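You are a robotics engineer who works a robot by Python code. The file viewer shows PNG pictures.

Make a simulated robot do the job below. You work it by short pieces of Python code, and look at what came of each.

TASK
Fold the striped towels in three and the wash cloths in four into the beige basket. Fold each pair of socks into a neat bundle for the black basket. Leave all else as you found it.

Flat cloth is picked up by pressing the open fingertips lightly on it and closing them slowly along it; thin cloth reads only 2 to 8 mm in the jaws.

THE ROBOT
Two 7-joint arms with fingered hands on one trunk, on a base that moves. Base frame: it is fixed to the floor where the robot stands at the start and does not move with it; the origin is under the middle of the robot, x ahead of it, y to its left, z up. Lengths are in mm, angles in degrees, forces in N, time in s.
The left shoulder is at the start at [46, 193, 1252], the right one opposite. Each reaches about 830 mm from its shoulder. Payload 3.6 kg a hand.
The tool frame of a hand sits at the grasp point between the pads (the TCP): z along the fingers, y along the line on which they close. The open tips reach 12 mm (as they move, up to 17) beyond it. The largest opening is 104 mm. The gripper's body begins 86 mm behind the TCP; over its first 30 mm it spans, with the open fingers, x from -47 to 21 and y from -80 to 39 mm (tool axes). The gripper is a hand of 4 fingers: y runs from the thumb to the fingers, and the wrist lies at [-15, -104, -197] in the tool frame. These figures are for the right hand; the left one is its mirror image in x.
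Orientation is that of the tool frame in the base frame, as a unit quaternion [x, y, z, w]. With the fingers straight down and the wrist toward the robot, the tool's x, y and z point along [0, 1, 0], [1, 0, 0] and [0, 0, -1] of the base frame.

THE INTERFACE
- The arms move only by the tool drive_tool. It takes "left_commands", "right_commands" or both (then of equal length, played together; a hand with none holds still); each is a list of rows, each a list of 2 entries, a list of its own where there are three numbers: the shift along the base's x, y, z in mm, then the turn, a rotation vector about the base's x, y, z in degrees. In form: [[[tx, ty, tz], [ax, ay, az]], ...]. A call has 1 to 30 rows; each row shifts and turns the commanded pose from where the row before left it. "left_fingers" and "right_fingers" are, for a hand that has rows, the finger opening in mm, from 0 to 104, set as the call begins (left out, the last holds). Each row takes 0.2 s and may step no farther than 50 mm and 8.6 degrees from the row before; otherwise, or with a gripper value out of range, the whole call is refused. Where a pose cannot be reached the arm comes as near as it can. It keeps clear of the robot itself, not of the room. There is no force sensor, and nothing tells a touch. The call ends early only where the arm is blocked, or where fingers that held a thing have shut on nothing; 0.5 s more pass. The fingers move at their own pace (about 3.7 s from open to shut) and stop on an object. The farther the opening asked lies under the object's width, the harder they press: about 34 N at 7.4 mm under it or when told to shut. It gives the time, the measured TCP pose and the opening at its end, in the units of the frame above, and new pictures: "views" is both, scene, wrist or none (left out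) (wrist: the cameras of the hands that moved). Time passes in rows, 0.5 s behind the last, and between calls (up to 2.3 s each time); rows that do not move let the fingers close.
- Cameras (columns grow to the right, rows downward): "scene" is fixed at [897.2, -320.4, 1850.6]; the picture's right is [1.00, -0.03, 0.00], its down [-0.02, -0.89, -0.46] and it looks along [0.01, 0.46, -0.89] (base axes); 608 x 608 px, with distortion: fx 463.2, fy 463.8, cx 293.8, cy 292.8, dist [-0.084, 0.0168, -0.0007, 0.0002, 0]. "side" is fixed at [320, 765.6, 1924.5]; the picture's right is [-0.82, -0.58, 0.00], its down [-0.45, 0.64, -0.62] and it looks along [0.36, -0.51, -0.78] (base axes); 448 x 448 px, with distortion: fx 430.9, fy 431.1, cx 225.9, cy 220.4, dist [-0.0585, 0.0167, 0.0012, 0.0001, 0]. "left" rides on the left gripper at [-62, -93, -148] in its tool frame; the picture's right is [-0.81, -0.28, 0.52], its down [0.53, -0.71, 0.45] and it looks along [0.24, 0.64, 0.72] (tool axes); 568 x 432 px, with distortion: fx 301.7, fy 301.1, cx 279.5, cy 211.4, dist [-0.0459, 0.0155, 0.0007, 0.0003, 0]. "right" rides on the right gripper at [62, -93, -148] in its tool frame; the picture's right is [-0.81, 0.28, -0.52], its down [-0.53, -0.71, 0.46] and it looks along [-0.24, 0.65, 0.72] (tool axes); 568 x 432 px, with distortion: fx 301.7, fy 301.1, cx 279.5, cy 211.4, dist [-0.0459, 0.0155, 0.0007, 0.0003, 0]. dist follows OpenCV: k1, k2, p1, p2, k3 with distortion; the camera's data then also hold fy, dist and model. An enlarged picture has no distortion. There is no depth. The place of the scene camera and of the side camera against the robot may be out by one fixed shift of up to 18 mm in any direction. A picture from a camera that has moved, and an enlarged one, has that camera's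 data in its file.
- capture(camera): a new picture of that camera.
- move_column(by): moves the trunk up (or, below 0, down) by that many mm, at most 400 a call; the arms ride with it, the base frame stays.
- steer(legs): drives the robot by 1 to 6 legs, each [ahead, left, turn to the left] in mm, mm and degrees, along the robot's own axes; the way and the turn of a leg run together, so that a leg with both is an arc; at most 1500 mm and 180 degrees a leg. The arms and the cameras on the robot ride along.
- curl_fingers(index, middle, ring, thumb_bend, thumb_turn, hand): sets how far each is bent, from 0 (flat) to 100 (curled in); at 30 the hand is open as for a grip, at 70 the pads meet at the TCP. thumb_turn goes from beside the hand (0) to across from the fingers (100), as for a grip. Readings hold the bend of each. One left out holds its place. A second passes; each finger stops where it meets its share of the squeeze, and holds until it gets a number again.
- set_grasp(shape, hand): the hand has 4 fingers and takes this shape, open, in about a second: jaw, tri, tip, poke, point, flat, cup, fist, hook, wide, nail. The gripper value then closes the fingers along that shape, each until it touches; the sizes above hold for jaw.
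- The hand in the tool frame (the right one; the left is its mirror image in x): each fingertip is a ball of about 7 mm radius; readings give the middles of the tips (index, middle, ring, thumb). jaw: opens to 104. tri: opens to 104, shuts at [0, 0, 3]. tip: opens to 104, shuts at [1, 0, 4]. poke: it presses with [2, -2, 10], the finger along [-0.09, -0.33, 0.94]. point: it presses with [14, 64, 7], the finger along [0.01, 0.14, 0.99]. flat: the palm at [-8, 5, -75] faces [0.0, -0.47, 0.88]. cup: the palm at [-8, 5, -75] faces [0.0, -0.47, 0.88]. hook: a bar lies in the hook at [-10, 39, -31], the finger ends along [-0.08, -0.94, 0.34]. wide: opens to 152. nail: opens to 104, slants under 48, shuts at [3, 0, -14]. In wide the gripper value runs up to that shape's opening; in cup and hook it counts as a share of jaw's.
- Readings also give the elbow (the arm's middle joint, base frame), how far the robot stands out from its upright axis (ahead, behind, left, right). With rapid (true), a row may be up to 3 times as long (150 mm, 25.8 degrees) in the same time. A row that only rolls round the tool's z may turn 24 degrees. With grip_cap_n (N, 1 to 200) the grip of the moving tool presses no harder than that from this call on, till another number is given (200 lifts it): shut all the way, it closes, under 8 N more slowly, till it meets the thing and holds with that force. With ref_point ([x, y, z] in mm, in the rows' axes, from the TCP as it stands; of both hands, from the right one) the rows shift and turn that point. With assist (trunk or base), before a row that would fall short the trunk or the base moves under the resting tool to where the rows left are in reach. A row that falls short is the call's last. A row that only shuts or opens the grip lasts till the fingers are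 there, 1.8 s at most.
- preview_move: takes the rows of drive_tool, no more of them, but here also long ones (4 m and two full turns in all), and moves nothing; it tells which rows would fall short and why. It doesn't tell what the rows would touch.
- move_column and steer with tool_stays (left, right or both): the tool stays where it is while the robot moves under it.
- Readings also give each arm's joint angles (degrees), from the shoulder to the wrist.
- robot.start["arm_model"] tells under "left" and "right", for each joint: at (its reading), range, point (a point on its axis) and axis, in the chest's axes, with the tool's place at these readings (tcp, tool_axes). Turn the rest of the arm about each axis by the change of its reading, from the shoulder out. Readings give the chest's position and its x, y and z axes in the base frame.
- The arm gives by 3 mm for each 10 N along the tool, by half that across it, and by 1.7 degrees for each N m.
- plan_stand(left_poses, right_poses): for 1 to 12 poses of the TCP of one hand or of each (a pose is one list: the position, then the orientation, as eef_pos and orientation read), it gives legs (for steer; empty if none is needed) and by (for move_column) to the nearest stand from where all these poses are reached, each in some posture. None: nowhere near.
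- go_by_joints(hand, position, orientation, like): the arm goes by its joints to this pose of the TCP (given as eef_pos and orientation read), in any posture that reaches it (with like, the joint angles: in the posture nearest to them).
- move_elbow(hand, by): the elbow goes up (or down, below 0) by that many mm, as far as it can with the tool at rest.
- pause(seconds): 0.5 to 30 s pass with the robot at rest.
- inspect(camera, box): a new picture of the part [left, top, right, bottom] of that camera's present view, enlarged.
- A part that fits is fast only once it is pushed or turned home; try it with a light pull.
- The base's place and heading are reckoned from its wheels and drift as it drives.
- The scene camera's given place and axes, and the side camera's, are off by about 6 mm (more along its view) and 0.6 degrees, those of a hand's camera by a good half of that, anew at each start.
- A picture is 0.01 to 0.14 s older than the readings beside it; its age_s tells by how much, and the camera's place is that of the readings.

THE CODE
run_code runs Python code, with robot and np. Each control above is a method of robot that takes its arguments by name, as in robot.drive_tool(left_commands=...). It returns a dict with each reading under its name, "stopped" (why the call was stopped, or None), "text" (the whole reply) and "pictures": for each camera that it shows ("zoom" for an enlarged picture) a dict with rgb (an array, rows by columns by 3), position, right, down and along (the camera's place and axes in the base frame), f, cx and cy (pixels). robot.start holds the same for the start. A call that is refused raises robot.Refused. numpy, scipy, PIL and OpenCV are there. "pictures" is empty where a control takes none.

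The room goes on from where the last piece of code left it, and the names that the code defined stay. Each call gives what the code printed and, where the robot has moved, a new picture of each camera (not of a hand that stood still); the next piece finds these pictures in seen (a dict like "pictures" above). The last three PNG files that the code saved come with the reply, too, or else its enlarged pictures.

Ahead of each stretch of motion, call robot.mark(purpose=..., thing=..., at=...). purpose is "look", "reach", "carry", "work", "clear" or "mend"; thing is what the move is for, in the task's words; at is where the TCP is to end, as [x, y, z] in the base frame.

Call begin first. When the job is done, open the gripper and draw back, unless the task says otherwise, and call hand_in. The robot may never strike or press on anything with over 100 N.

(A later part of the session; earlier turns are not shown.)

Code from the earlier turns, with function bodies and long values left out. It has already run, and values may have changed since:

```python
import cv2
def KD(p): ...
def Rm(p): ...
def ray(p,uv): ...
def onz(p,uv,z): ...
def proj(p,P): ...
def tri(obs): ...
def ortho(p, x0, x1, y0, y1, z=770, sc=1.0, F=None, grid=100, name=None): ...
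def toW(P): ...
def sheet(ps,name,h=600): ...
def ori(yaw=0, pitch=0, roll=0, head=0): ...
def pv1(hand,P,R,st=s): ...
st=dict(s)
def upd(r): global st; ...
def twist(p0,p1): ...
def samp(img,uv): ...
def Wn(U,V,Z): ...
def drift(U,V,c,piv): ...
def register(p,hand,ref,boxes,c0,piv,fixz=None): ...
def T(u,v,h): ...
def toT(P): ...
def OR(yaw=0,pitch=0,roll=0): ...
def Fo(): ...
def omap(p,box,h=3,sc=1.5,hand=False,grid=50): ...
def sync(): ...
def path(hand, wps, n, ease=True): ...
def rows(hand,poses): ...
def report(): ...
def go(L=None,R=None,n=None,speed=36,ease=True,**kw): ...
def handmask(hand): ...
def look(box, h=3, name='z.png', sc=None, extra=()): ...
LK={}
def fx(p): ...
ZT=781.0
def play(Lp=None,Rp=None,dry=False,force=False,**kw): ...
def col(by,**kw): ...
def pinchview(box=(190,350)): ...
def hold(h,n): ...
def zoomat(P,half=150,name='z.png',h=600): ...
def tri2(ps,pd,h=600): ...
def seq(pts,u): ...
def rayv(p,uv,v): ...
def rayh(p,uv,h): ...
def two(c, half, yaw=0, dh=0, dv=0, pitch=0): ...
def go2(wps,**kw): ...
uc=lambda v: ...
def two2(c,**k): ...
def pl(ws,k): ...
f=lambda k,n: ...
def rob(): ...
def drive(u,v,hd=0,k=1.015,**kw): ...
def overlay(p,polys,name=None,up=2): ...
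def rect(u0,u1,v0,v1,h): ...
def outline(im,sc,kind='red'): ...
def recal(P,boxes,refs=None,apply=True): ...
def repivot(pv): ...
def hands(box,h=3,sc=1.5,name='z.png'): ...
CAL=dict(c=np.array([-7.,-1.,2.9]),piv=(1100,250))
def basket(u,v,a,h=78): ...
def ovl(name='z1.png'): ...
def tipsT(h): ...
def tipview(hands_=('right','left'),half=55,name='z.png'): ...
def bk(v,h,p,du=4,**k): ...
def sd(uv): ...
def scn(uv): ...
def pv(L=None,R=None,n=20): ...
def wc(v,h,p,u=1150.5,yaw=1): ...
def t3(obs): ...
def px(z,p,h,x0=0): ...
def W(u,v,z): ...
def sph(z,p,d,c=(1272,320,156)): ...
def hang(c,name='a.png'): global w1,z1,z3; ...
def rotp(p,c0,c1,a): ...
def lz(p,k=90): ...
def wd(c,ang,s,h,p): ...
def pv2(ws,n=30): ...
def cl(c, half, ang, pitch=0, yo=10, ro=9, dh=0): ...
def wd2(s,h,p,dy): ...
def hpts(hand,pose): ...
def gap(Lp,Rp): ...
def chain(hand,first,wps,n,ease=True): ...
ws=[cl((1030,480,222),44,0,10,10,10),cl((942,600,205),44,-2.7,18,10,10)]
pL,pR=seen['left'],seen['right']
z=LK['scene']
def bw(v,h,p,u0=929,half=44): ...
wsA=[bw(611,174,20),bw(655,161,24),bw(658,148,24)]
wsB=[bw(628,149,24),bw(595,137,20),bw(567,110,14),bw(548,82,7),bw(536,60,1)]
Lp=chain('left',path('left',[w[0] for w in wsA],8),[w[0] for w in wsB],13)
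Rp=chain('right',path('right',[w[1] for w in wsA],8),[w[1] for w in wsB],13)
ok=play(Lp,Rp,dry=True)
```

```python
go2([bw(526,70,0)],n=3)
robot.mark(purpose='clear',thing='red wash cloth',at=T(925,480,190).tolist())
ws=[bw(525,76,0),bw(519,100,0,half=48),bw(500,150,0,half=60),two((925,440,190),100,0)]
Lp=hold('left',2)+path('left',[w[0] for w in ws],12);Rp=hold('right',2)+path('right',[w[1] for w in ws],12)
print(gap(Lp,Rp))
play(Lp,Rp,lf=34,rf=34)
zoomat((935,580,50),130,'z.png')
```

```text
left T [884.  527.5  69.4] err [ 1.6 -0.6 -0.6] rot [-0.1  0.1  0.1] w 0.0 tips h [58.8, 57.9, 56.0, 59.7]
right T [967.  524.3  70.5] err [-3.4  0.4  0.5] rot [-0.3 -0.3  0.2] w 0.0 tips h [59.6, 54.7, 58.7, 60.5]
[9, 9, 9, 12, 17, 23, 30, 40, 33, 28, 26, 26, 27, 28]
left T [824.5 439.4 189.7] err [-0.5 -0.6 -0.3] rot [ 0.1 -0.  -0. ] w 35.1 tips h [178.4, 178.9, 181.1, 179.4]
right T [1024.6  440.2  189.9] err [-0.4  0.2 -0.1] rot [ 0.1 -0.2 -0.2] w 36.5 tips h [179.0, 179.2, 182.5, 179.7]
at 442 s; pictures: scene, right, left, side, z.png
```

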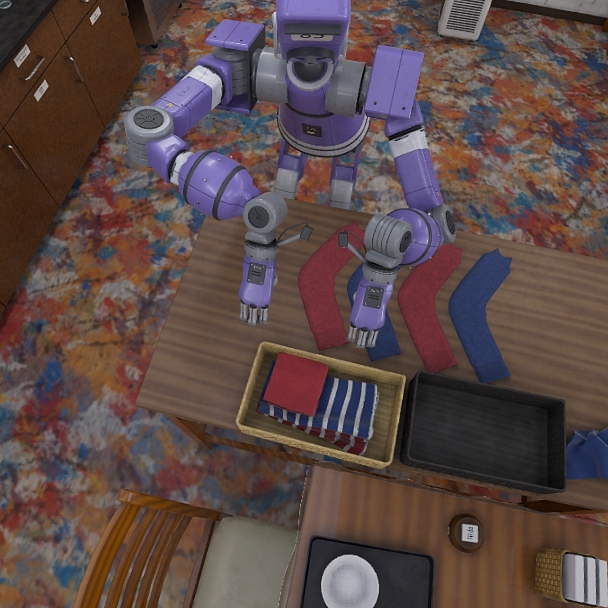

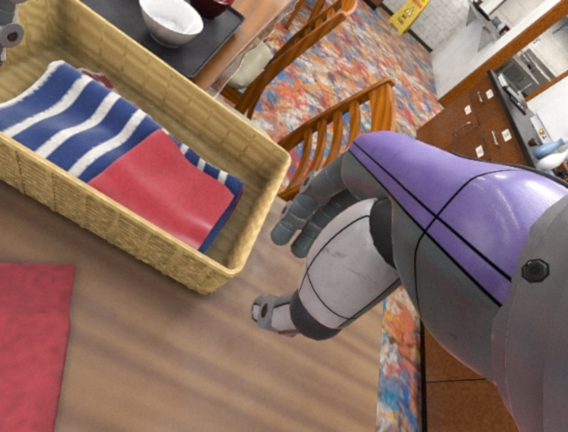

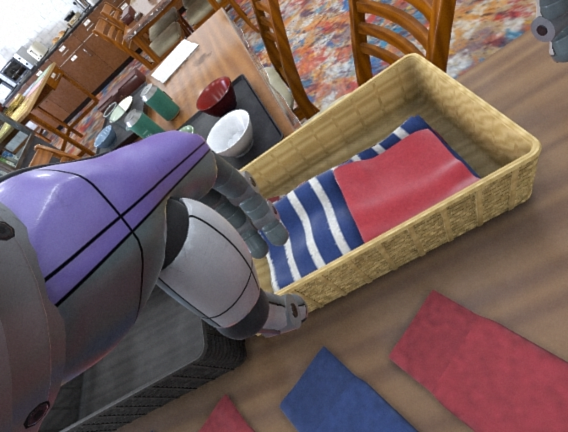

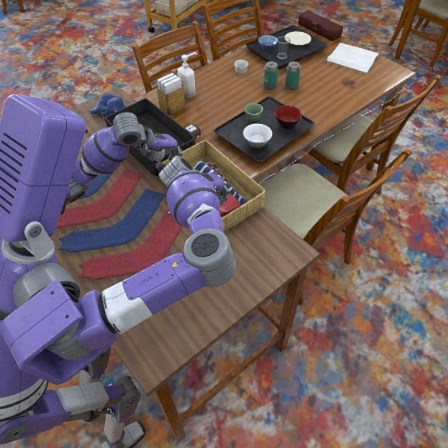

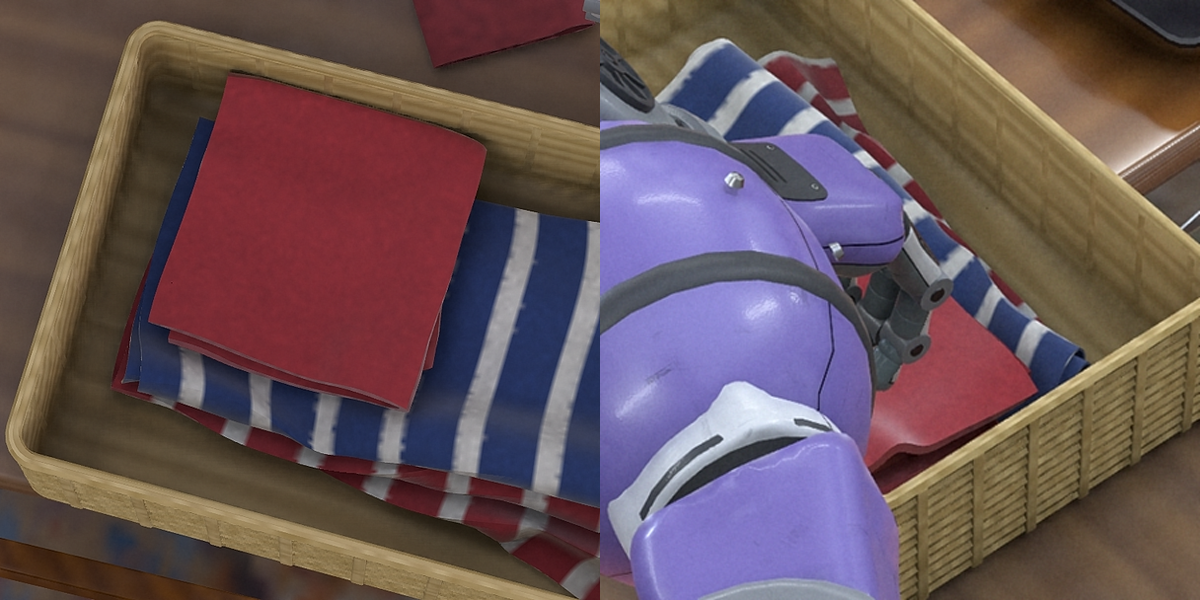

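```python
look((850,1040,460,650),h=48,name='z.png',sc=3.2,extra=('left',))
zoomat((200,565,10),140,'z1.png',h=700)
```

```text
at 442 s; pictures: z.png, z1.png
```

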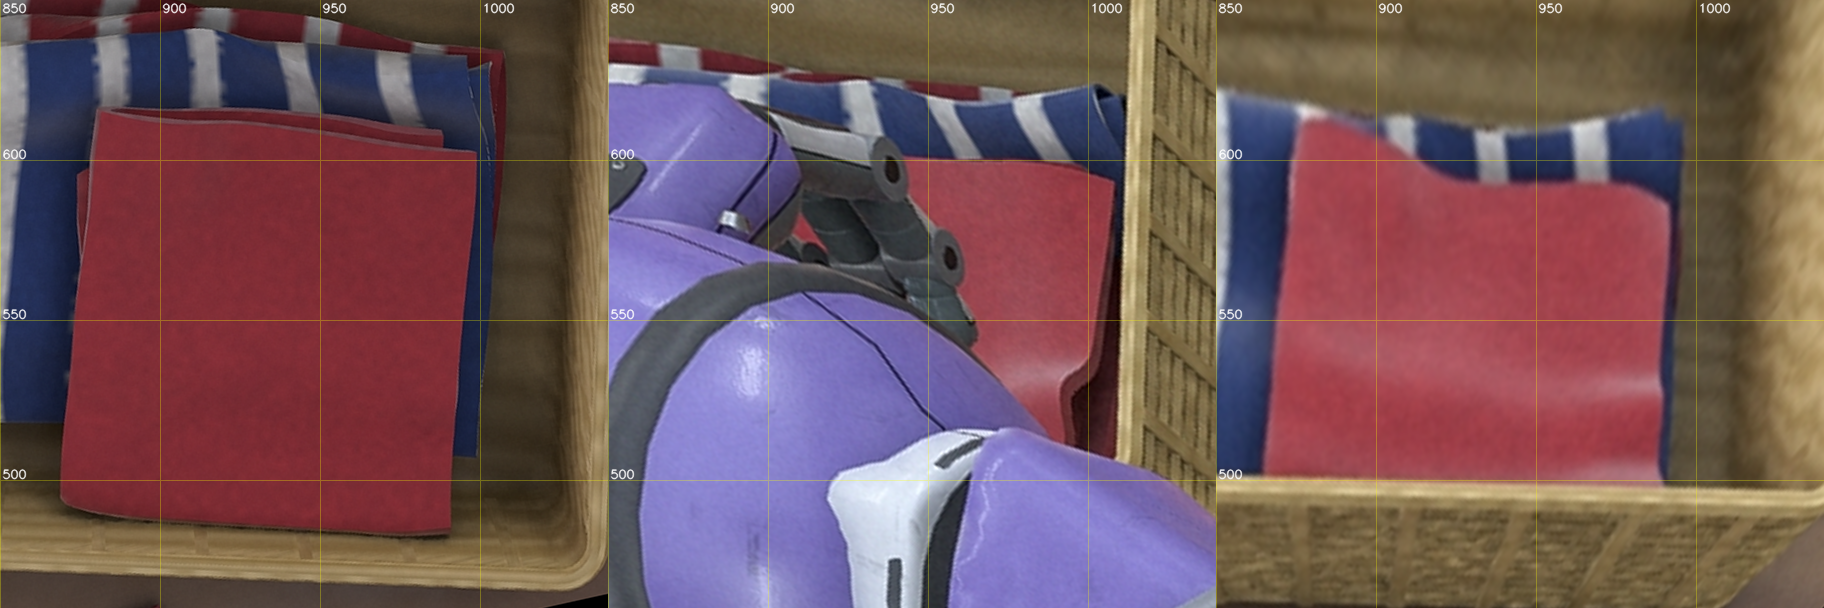

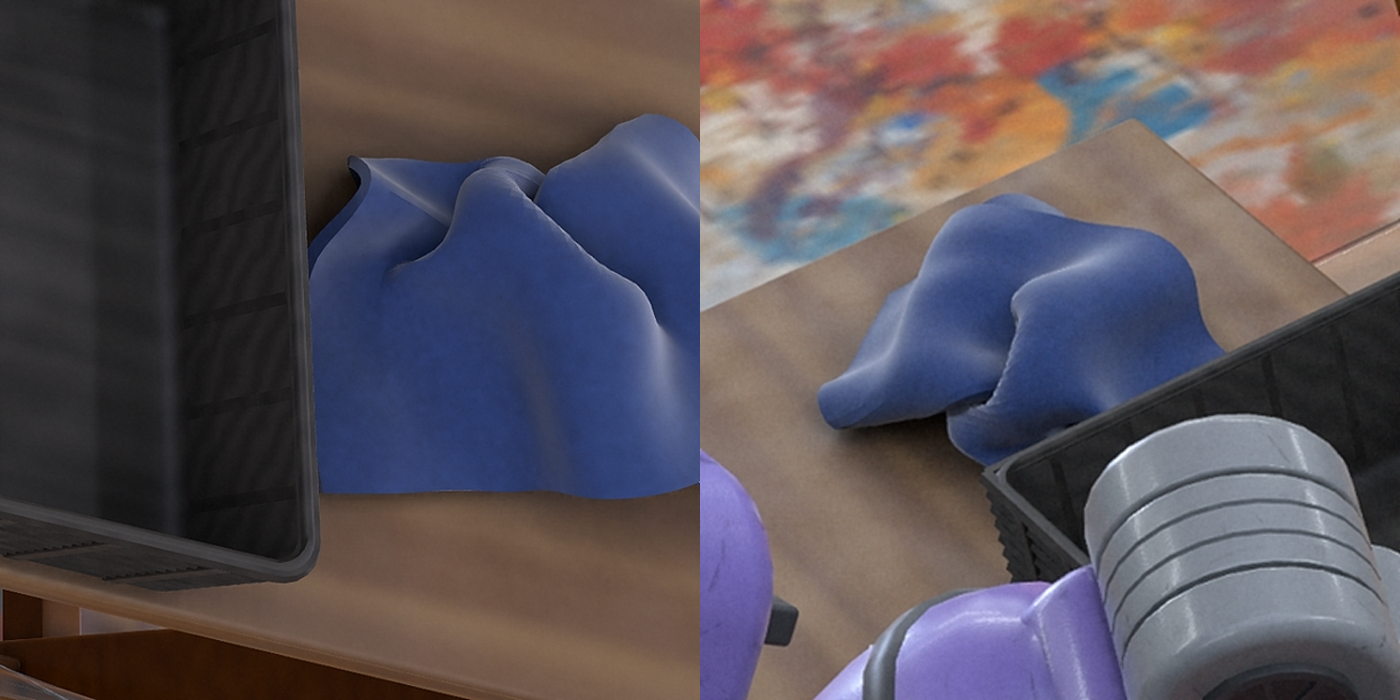

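```python
print(toT(st['left_elbow']),toT(st['right_elbow']),st['stands out'],rob())
robot.mark(purpose='reach',thing='blue wash cloth',at=T(230,440,190).tolist())
r=drive(365,-138,0,k=1.0)
print(r['text'][:300])
look((60,620,200,700),h=3,name='z.png',sc=0.85,extra=('left','right'))
```

```text
[694.77 150.84 195.  ] [1307.14  229.2   419.  ] [640.0, 260.0, 420.0, 330.0] [1037.86 -143.     -1.  ]
leg [ -0.9 672.9   1. ] robot [ 383.05 -134.92    0.4 ]
left T [158.5 443.7 189.8] err [0. 0. 0.] rot [0. 0. 0.] w 35.1 tips h [178.5, 179.0, 181.2, 179.5]
right T [358.2 449.2 190.5] err [0. 0. 0.] rot [0. 0. 0.] w 36.5 tips h [179.6, 180.0, 183.4, 180.2]
t: 447.9
left_eef_pos: [1723.9, -68.6, 970.8]
left_orientation: [0.996, -0.086, 0.0, -0.001]
left_grip_width: 35.1
left_shape: jaw
left_bend: [57.0, 57.0, 57.0, 57.0, 100.0]
left_fingertips: [[-6.1, 24.8, 4.3], [10.1, 23.8, 3.8], [29.0, 24.6, 1.5], [-0.3, -24.1, 3.3]]
left_joint angles: [74.9, 31.5,
at 448 s; pictures: scene, right, left, side, z.png
```

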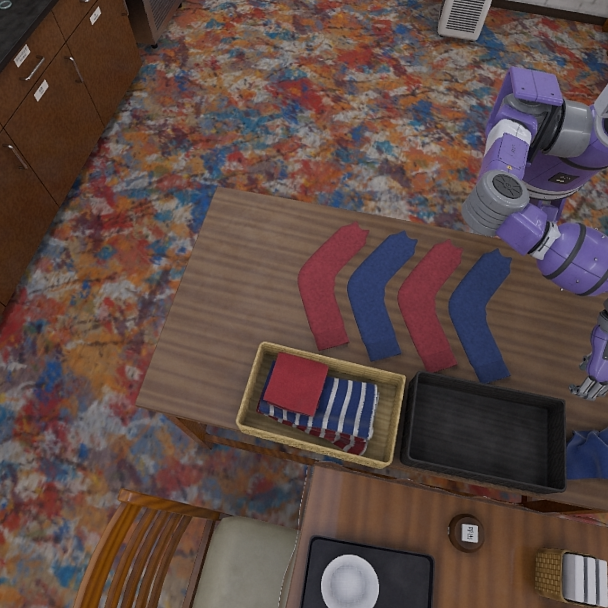

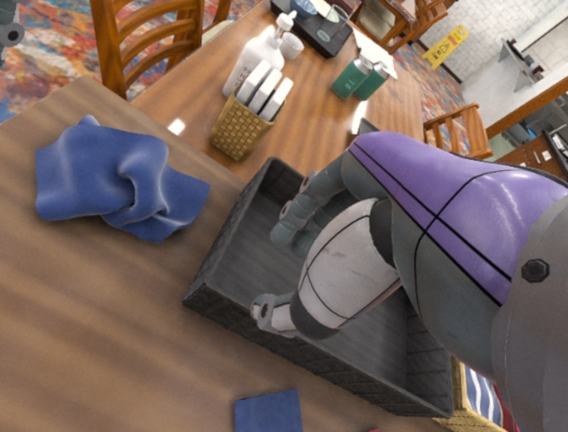

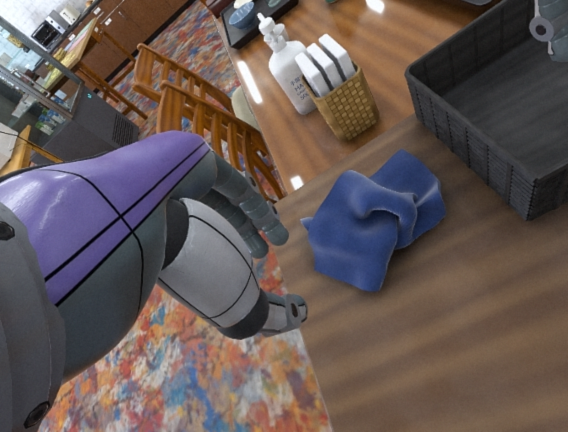

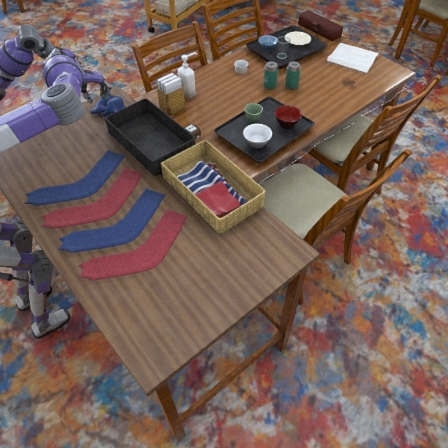

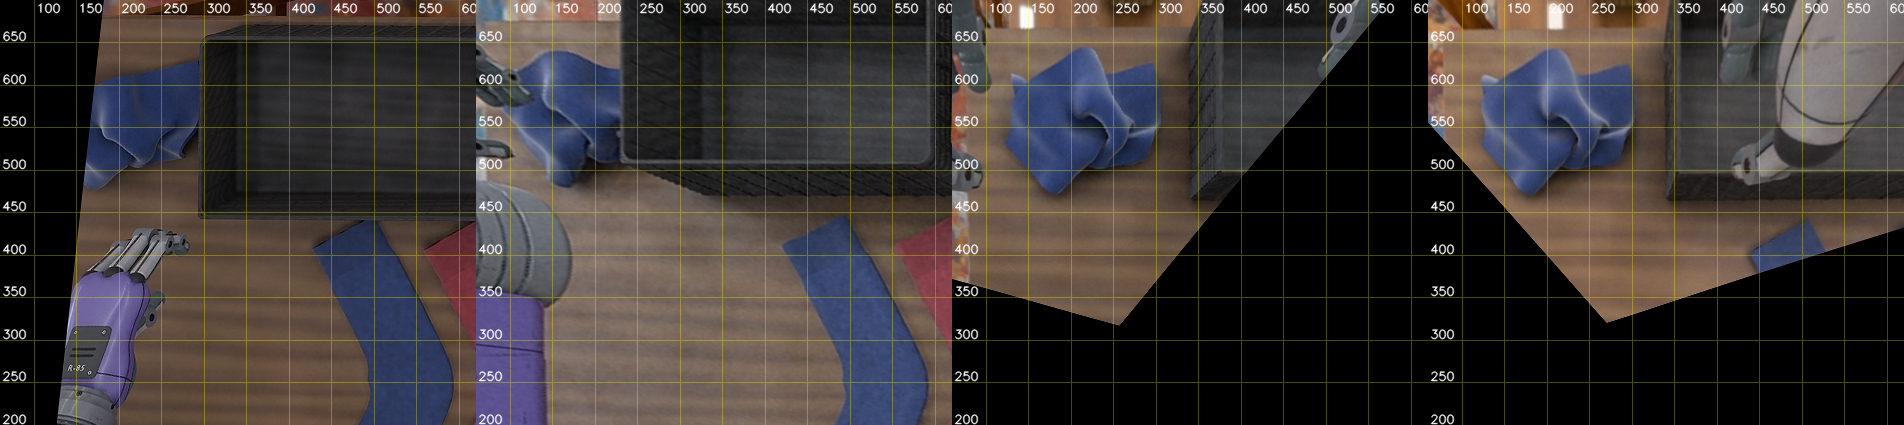

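```python
CAL_right={'c':CAL['c'].copy(),'piv':CAL['piv']}
CAL['c']=CAL['c']+np.array([9.5,-3,0]);sync()
zl=robot.inspect(camera='left',box=[285,135,465,305])['pictures']['zoom']
zr=robot.inspect(camera='right',box=[25,95,225,255])['pictures']['zoom']
sheet([zl,zr],'z1.png',h=800)
look((400,560,340,480),h=3,name='z.png',sc=3.5,extra=('right',))
print(zl['rgb'].shape,zr['rgb'].shape)
```

```text
(434, 568, 3) (434, 568, 3)
at 448 s; pictures: z.png
```

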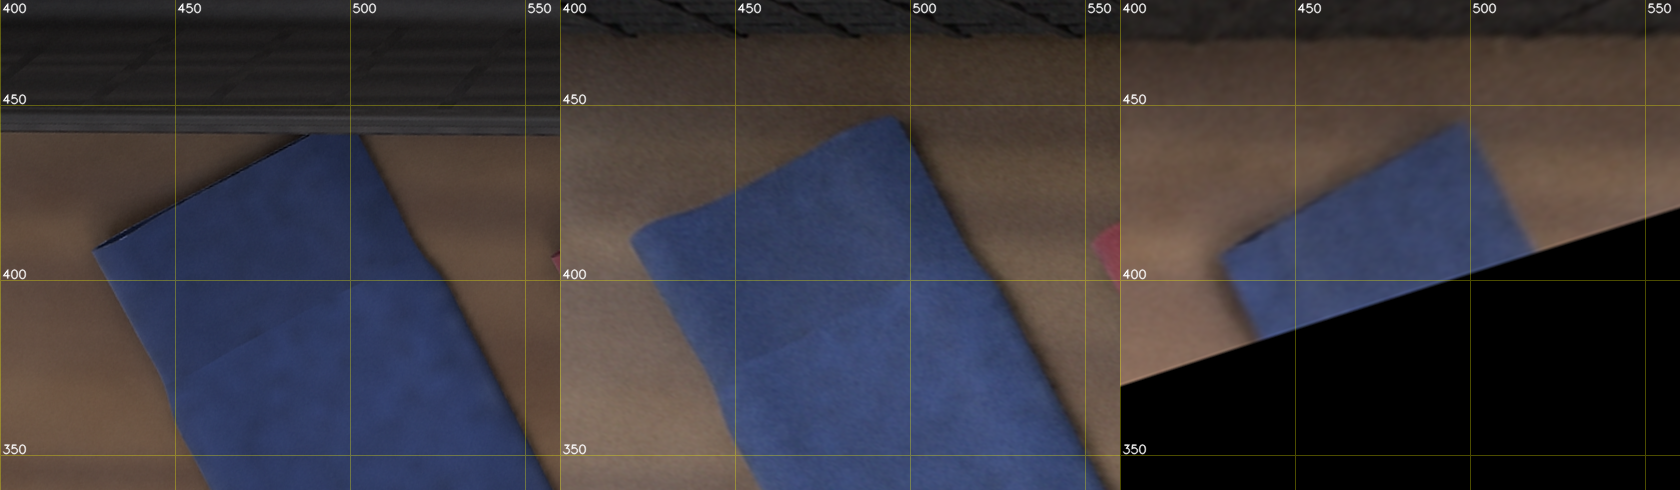

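```python
sheet([zl,zr],'z1.png',h=720)
look((90,320,450,680),h=5,name='z.png',sc=2.1,extra=('left','right'))
```

```text
at 448 s; pictures: z1.png, z.png
```

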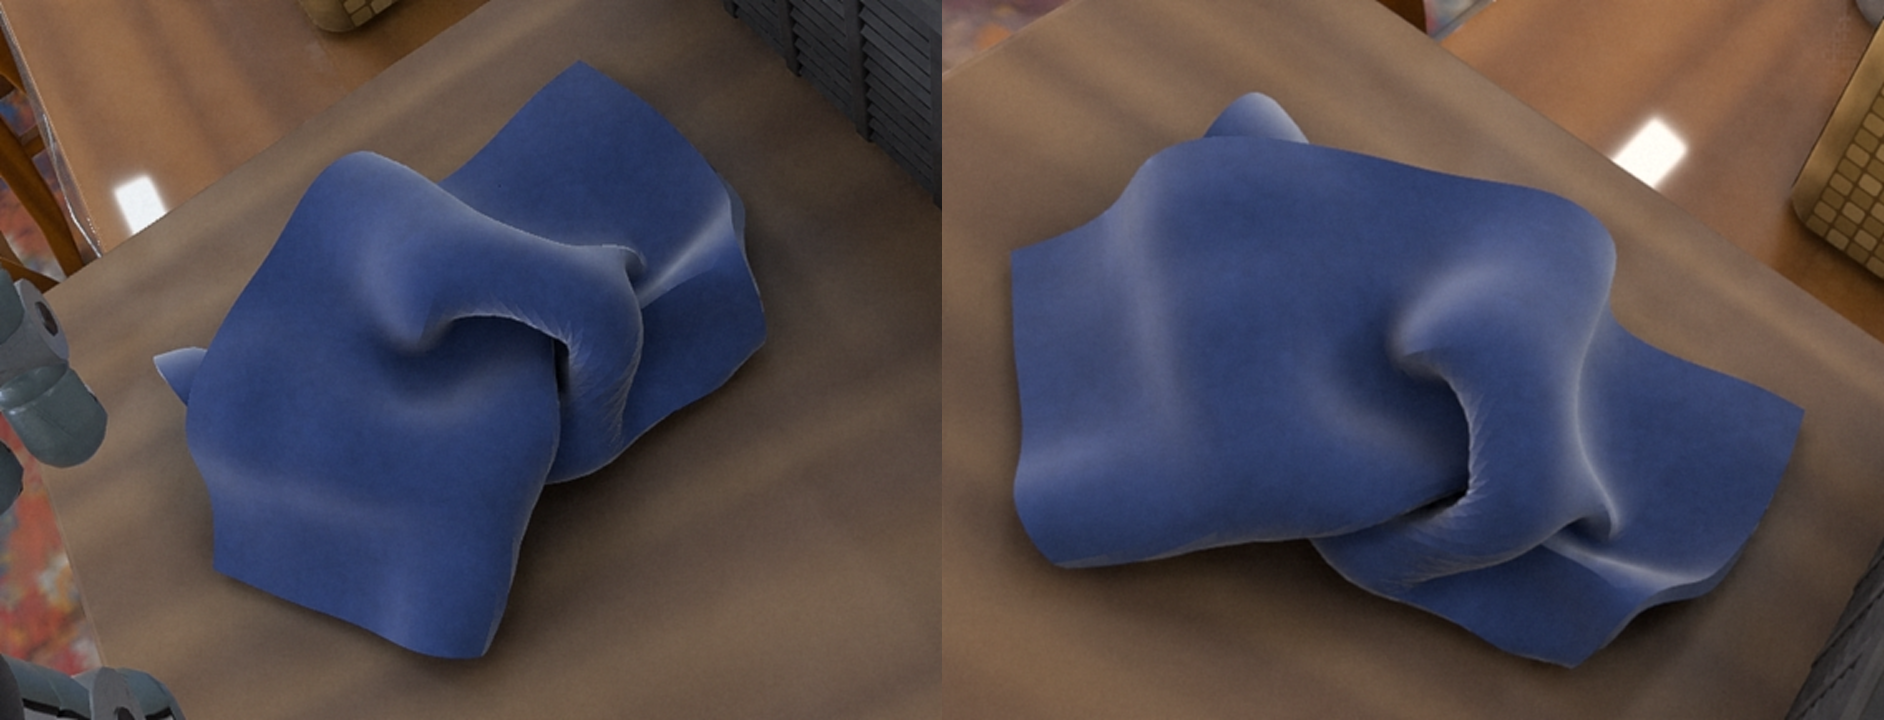

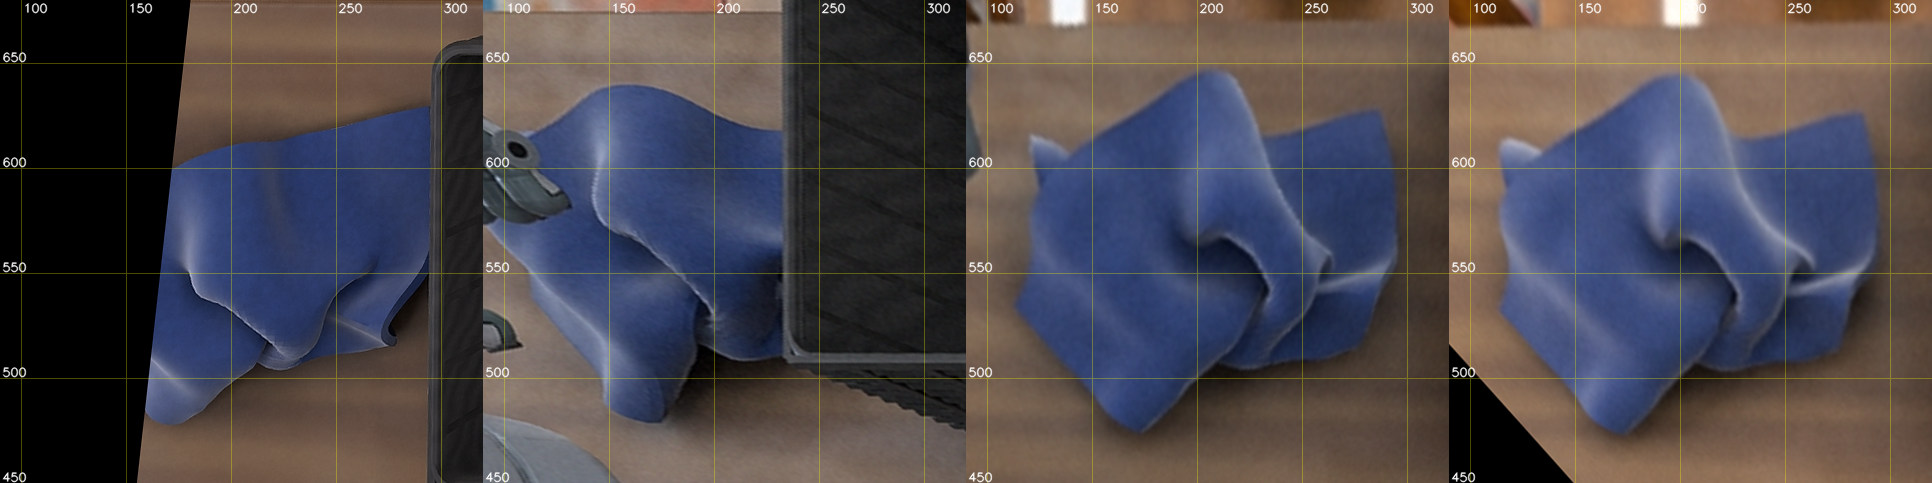

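```python
def tz(a,b): return t3([(zl,px(zl,a,720)),(zr,px(zr,b,720,942))])
for n,a,b in [('B',(215,568),(1012,252)),('A',(580,60),(1804,410)),('fold near',(487,655),(1058,566)),('ridge x',(188,425),(1150,165)),('hump',(350,153),(1570,198)),('dimple',(420,350),(1400,355)),('nr',(765,340),(1575,667)),('x',(548,483),(1312,540))]:
    print(n,tz(a,b))
zl2=robot.inspect(camera='left',box=[292,195,402,300])['pictures']['zoom']
zr2=robot.inspect(camera='right',box=[25,105,135,230])['pictures']['zoom']
box=(100,230,460,630);sc=3
hs=np.arange(0,56,2.);S=[]
def g(im):
    x=im.astype(np.float32).sum(2);x=np.log(x+10);return cv2.GaussianBlur(x,(0,0),1.2)-cv2.GaussianBlur(x,(0,0),7)
for h in hs:
    a=g(ortho(zl2,*box,z=ZT+h,sc=sc,F=Fo(),grid=0));b=g(ortho(zr2,*box,z=ZT+h,sc=sc,F=Fo(),grid=0))
    a=np.clip(a,-.02,.02);b=np.clip(b,-.02,.02)
    G=lambda x:cv2.GaussianBlur(x,(0,0),14)
    S.append(G(a*b)/np.sqrt(G(a*a)*G(b*b)+1e-12))
S=np.array(S);Hm=hs[S.argmax(0)];Cm=S.max(0)
print('    ',*['%5d'%u for u in range(110,230,10)])
for v in range(620,465,-10):
    print('%4d'%v,*[('%5d'%Hm[int((box[3]-v)*sc),int((u-box[0])*sc)] if Cm[int((box[3]-v)*sc),int((u-box[0])*sc)]>0.35 else '    .') for u in range(110,230,10)])
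sheet([zl2,zr2],'z1.png',h=700)
```

```text
B (array([113.5, 533.6,   3.4]), [0.2, 0.2])
A (array([287.4, 627.7,   3.5]), [0.0, 0.0])
fold near (array([174.3, 473. ,   5.5]), [0.0, 0.0])
ridge x (array([135. , 551.9,  44.9]), [3.2, 3.2])
hump (array([212.8, 585.7,  73.7]), [0.3, 0.3])
dimple (array([200.4, 546.2,  34.2]), [0.8, 0.8])
nr (array([276.2, 514.6,   3.2]), [0.1, 0.1])
x (array([210.4, 503.9,  12.9]), [0.3, 0.3])
       110   120   130   140   150   160   170   180   190   200   210   220
 620     2     6     8    14    12    14     .     .     .     .     .     .
 610     .    16    18    18    22    22     .     .     .     .     .     .
 600     .    22    24    24    32    32    34     .     .     .     .     .
 590     2    28    30    30    34    36    38     .     .     .     .     .
 580    18    30    34    36    36    40    42    36    32    32     .     .
 570    28    36    38    38    42    42    38    36    38    40     .     .
 560    40    50    30    38    42    42    38    38    38    42     .     .
 550    42    12    22    28    40    40    40    36    34    38    38    36
 540     4     6    14    30    36    40    40    32    34     6    22    42
 530     2     4     6    18    20    36    38    34    32    26    28    24
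 520     2     4     4     8    20    24    34    34    34    36    42    24
 510    32     4     4     4    10    16    28    32    34    34    54    24
 500     0     4     4     4     4    10    16    24    30    12    14    22
 490     4    12    18     4     6    10    16    20    10    10    20    28
 480    10    20    28    34    12    12    14     4     8    10    28    42
 470    18    26    34    44    52    54    16    12     .     .     .    54
at 448 s; pictures: z1.png
```

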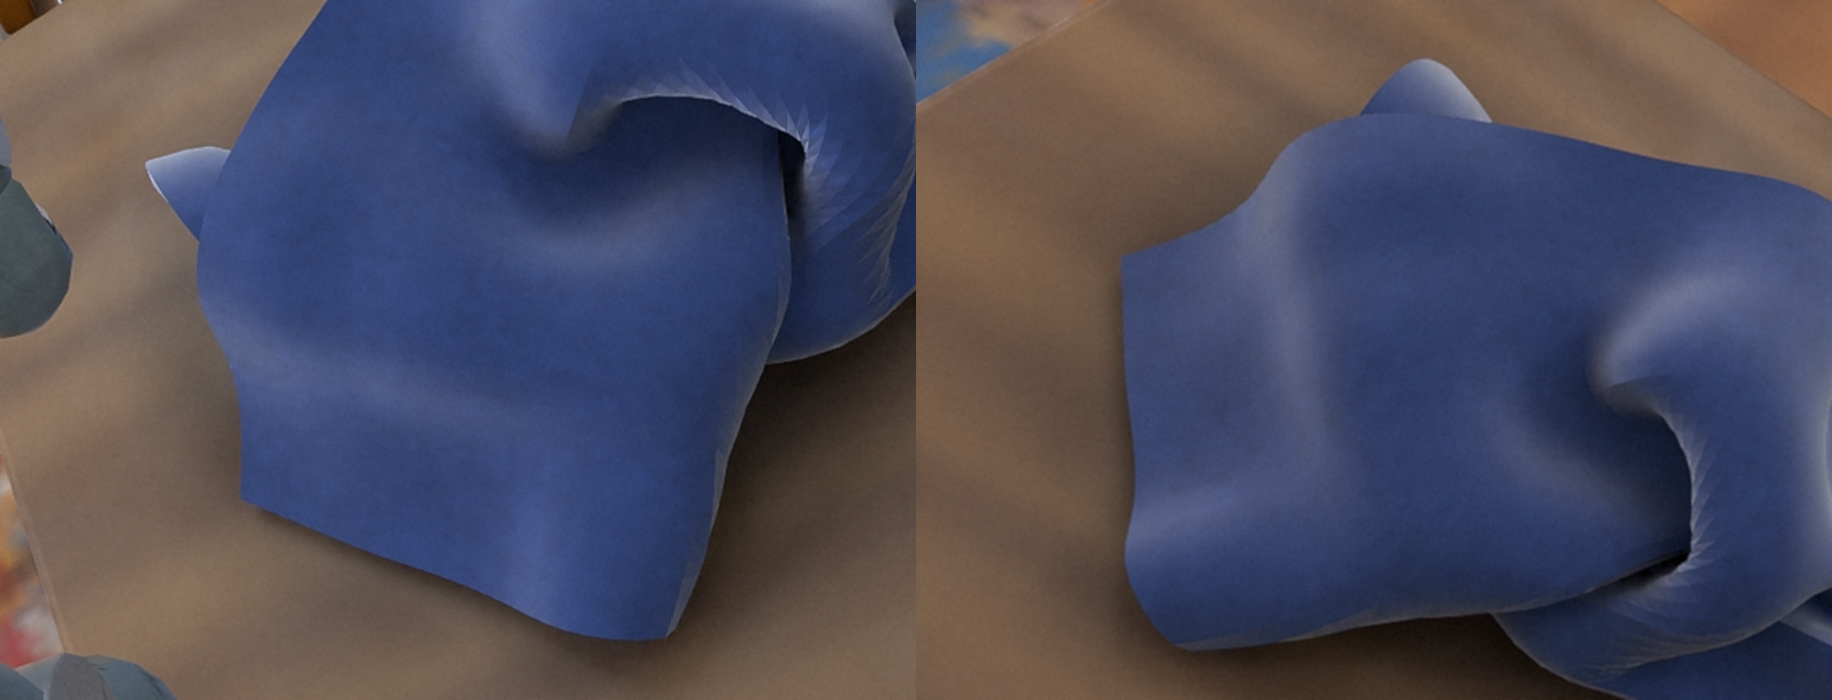

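```python
B=np.array([113.5,533.6]);e1=np.array([0.70,-0.714]);e2=np.array([0.714,0.70])
pB=B+35*e1+16*e2
wl=[(pB[0],pB[1]-8,95,42,0,0),(pB[0],pB[1],45,44,0,0)]
Lp=path('left',wl,10)
print(gap(Lp,hold('right',10)))
pv(wl+[(pB[0],pB[1],12,44,0,0)],None)
robot.mark(purpose='reach',thing='left corner of the blue wash cloth',at=T(pB[0],pB[1],12.5).tolist())
play(Lp,None,lf=40)
print([t.round(1) for t in tipsT('left')])
a=robot.inspect(camera='left',box=[200,130,440,370])['pictures']['zoom'];b=robot.inspect(camera='right',box=[0,60,240,280])['pictures']['zoom']
sheet([a,b],'z1.png',h=700)
```

```text
[23, 20, 26, 42, 43, 45, 44, 48, 46, 46]
every row is in reach
left T [148.8 519.8  44.5] err [-0.6  0.  -0.5] rot [ 0.1  0.1 -0. ] w 39.7 tips h [33.6, 33.4, 35.8, 34.6]
right T [348.3 452.7 190.5] err [-0.6 -0.   0. ] rot [0. 0. 0.] w 36.5 tips h [179.6, 180.0, 183.4, 180.2]
[array([134.7, 543.4,  40.6]), array([122.1, 531.7,  40.4]), array([109.6, 520.8,  42.8]), array([167.1, 500.1,  41.6])]
at 450 s; pictures: scene, left, side, z1.png
```

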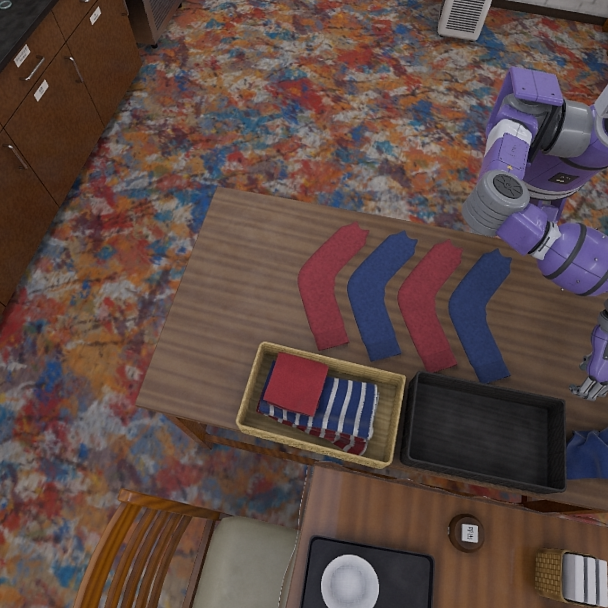

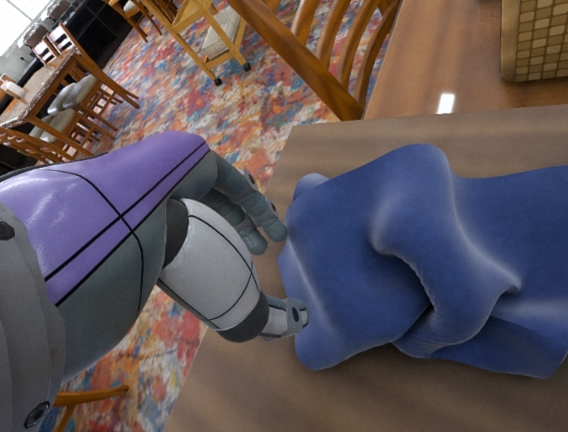

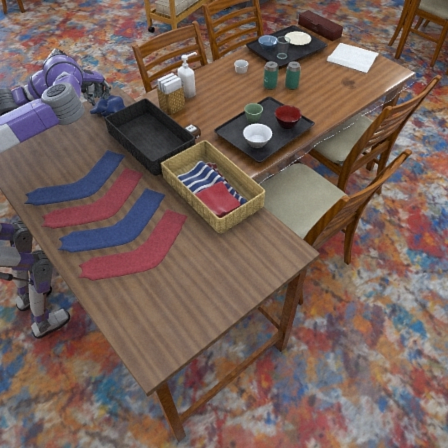

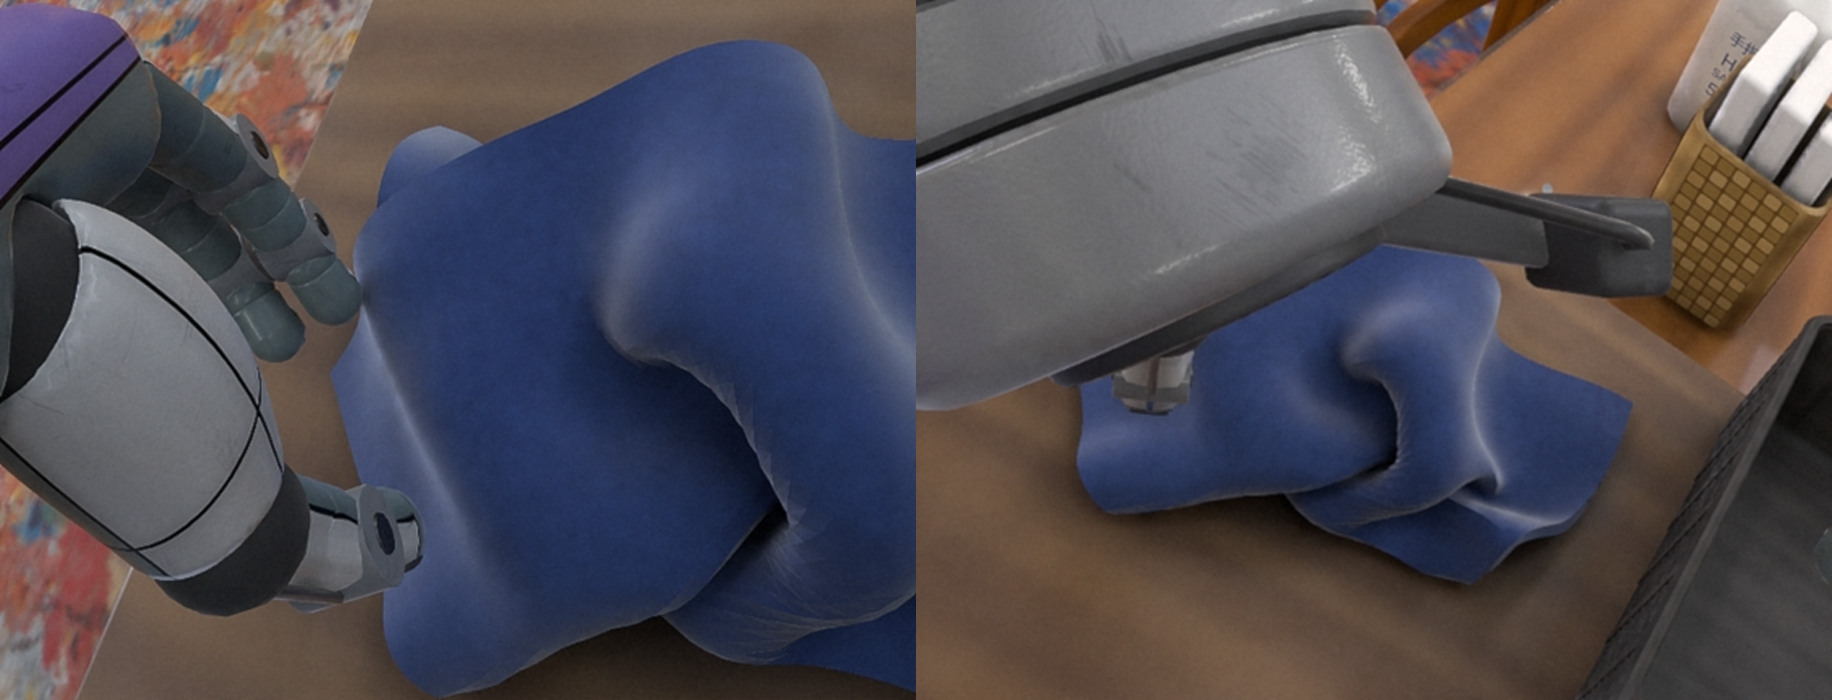

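```python
pB2=pB-4*e2+1*e1
go([(pB2[0],pB2[1],12.8,44,0,0)],None,n=5)
print([t.round(1) for t in tipsT('left')])
a=robot.inspect(camera='left',box=[200,160,440,380])['pictures']['zoom'];b=robot.inspect(camera='right',box=[0,60,240,280])['pictures']['zoom']
sheet([a,b],'z1.png',h=700)
```

```text
left T [147.3 516.6  15.7] err [0.  0.3 2.9] rot [-0.1  0.3 -0. ] w 40.0 tips h [4.9, 4.6, 6.9, 5.7]
right T [348.5 452.3 190.8] err [-0.4 -0.4  0.3] rot [0. 0. 0.] w 36.5 tips h [179.9, 180.3, 183.7, 180.5]
[array([133.2, 540.2,  11.9]), array([120.6, 528.5,  11.6]), array([108.1, 517.5,  13.9]), array([165.6, 496.8,  12.7])]
at 452 s; pictures: scene, left, side, z1.png
```

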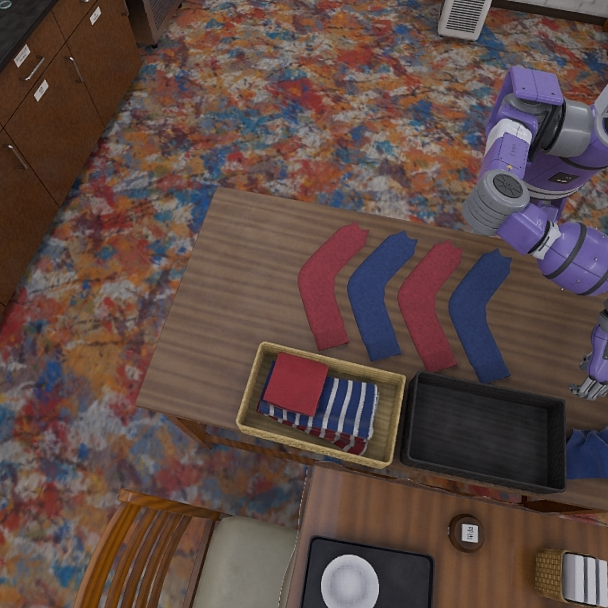

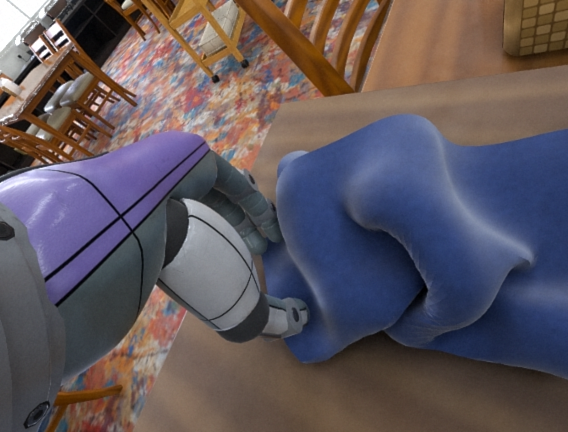

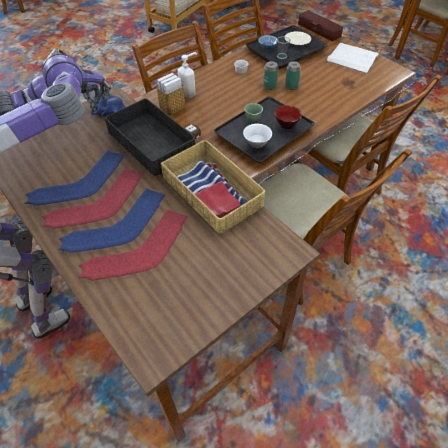

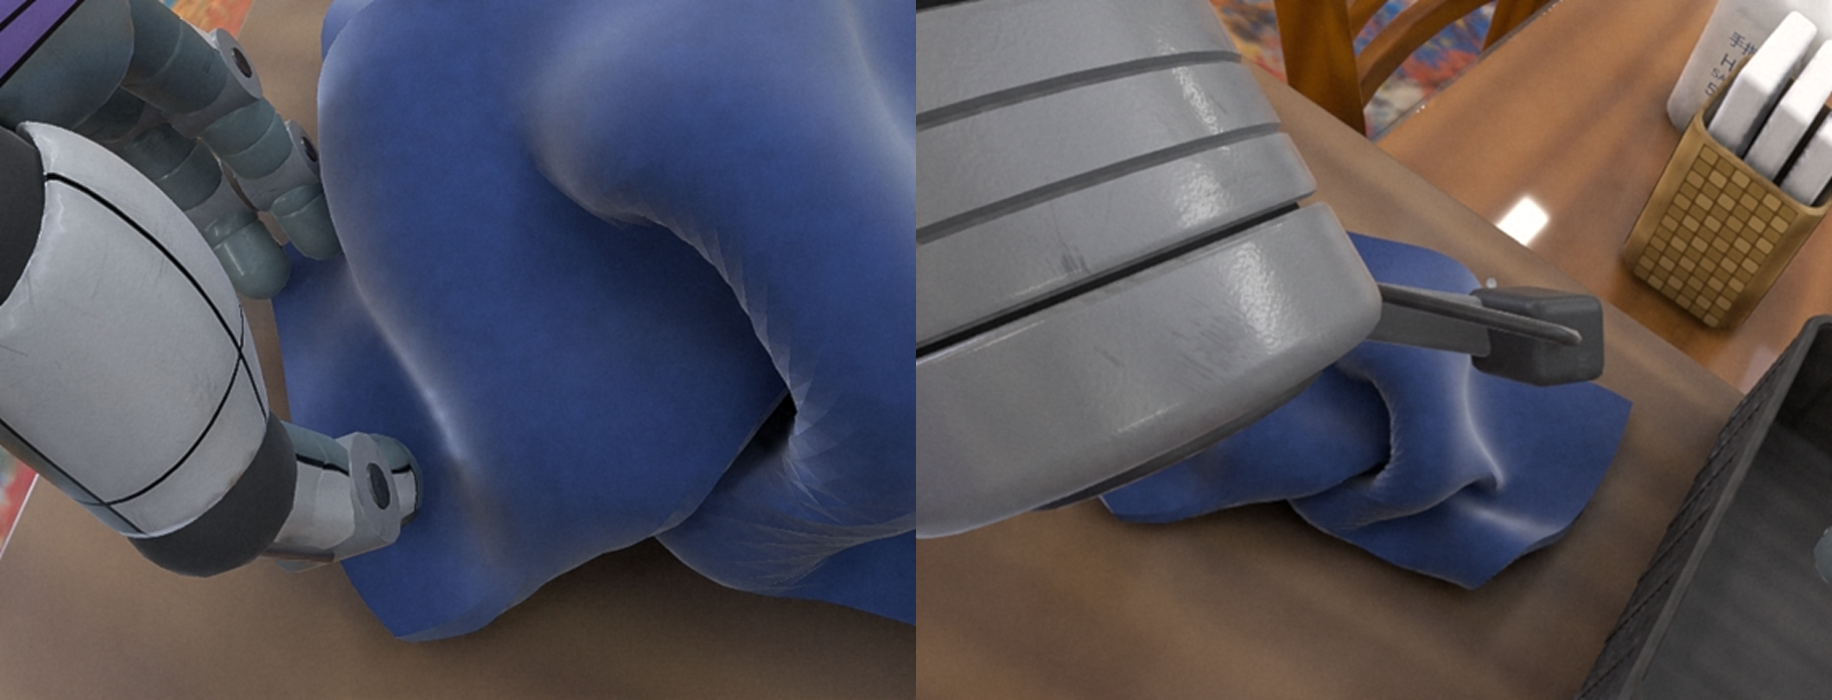

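```python
robot.mark(purpose='work',thing='pinch the left corner of the blue wash cloth',at=T(pB2[0],pB2[1],12).tolist())
go([(pB2[0],pB2[1],12.5,44,-3,0)],None,n=1)
go([(pB2[0],pB2[1],12.0,44,-2,0)],None,n=10,lf=0)
print([t.round(1) for t in tipsT('left')])
a=robot.inspect(camera='left',box=[200,160,440,380])['pictures']['zoom'];b=robot.inspect(camera='right',box=[0,60,240,280])['pictures']['zoom']
sheet([a,b],'z1.png',h=700)
```

```text
left T [146.5 517.1  15.6] err [-0.8  0.9  3.1] rot [-0.2 -0.1 -0. ] w 39.7 tips h [3.4, 3.3, 5.6, 6.9]
right T [348.3 452.2 190.6] err [-0.6 -0.5  0.1] rot [0.  0.  0.1] w 36.5 tips h [179.7, 180.1, 183.5, 180.3]
left T [147.3 517.   15.3] err [0.1 0.7 3.3] rot [-0.2  0.3 -0.1] w 0.0 tips h [3.9, 4.6, 7.5, 6.1]
right T [348.4 452.3 190.7] err [-0.5 -0.4  0.2] rot [0. 0. 0.] w 36.5 tips h [179.8, 180.2, 183.6, 180.4]
[array([150.1, 522.9,  10.9]), array([137.2, 511.4,  11.6]), array([127.7, 497.6,  14.5]), array([155. , 507.6,  13.1])]
at 455 s; pictures: scene, left, side, z1.png
```

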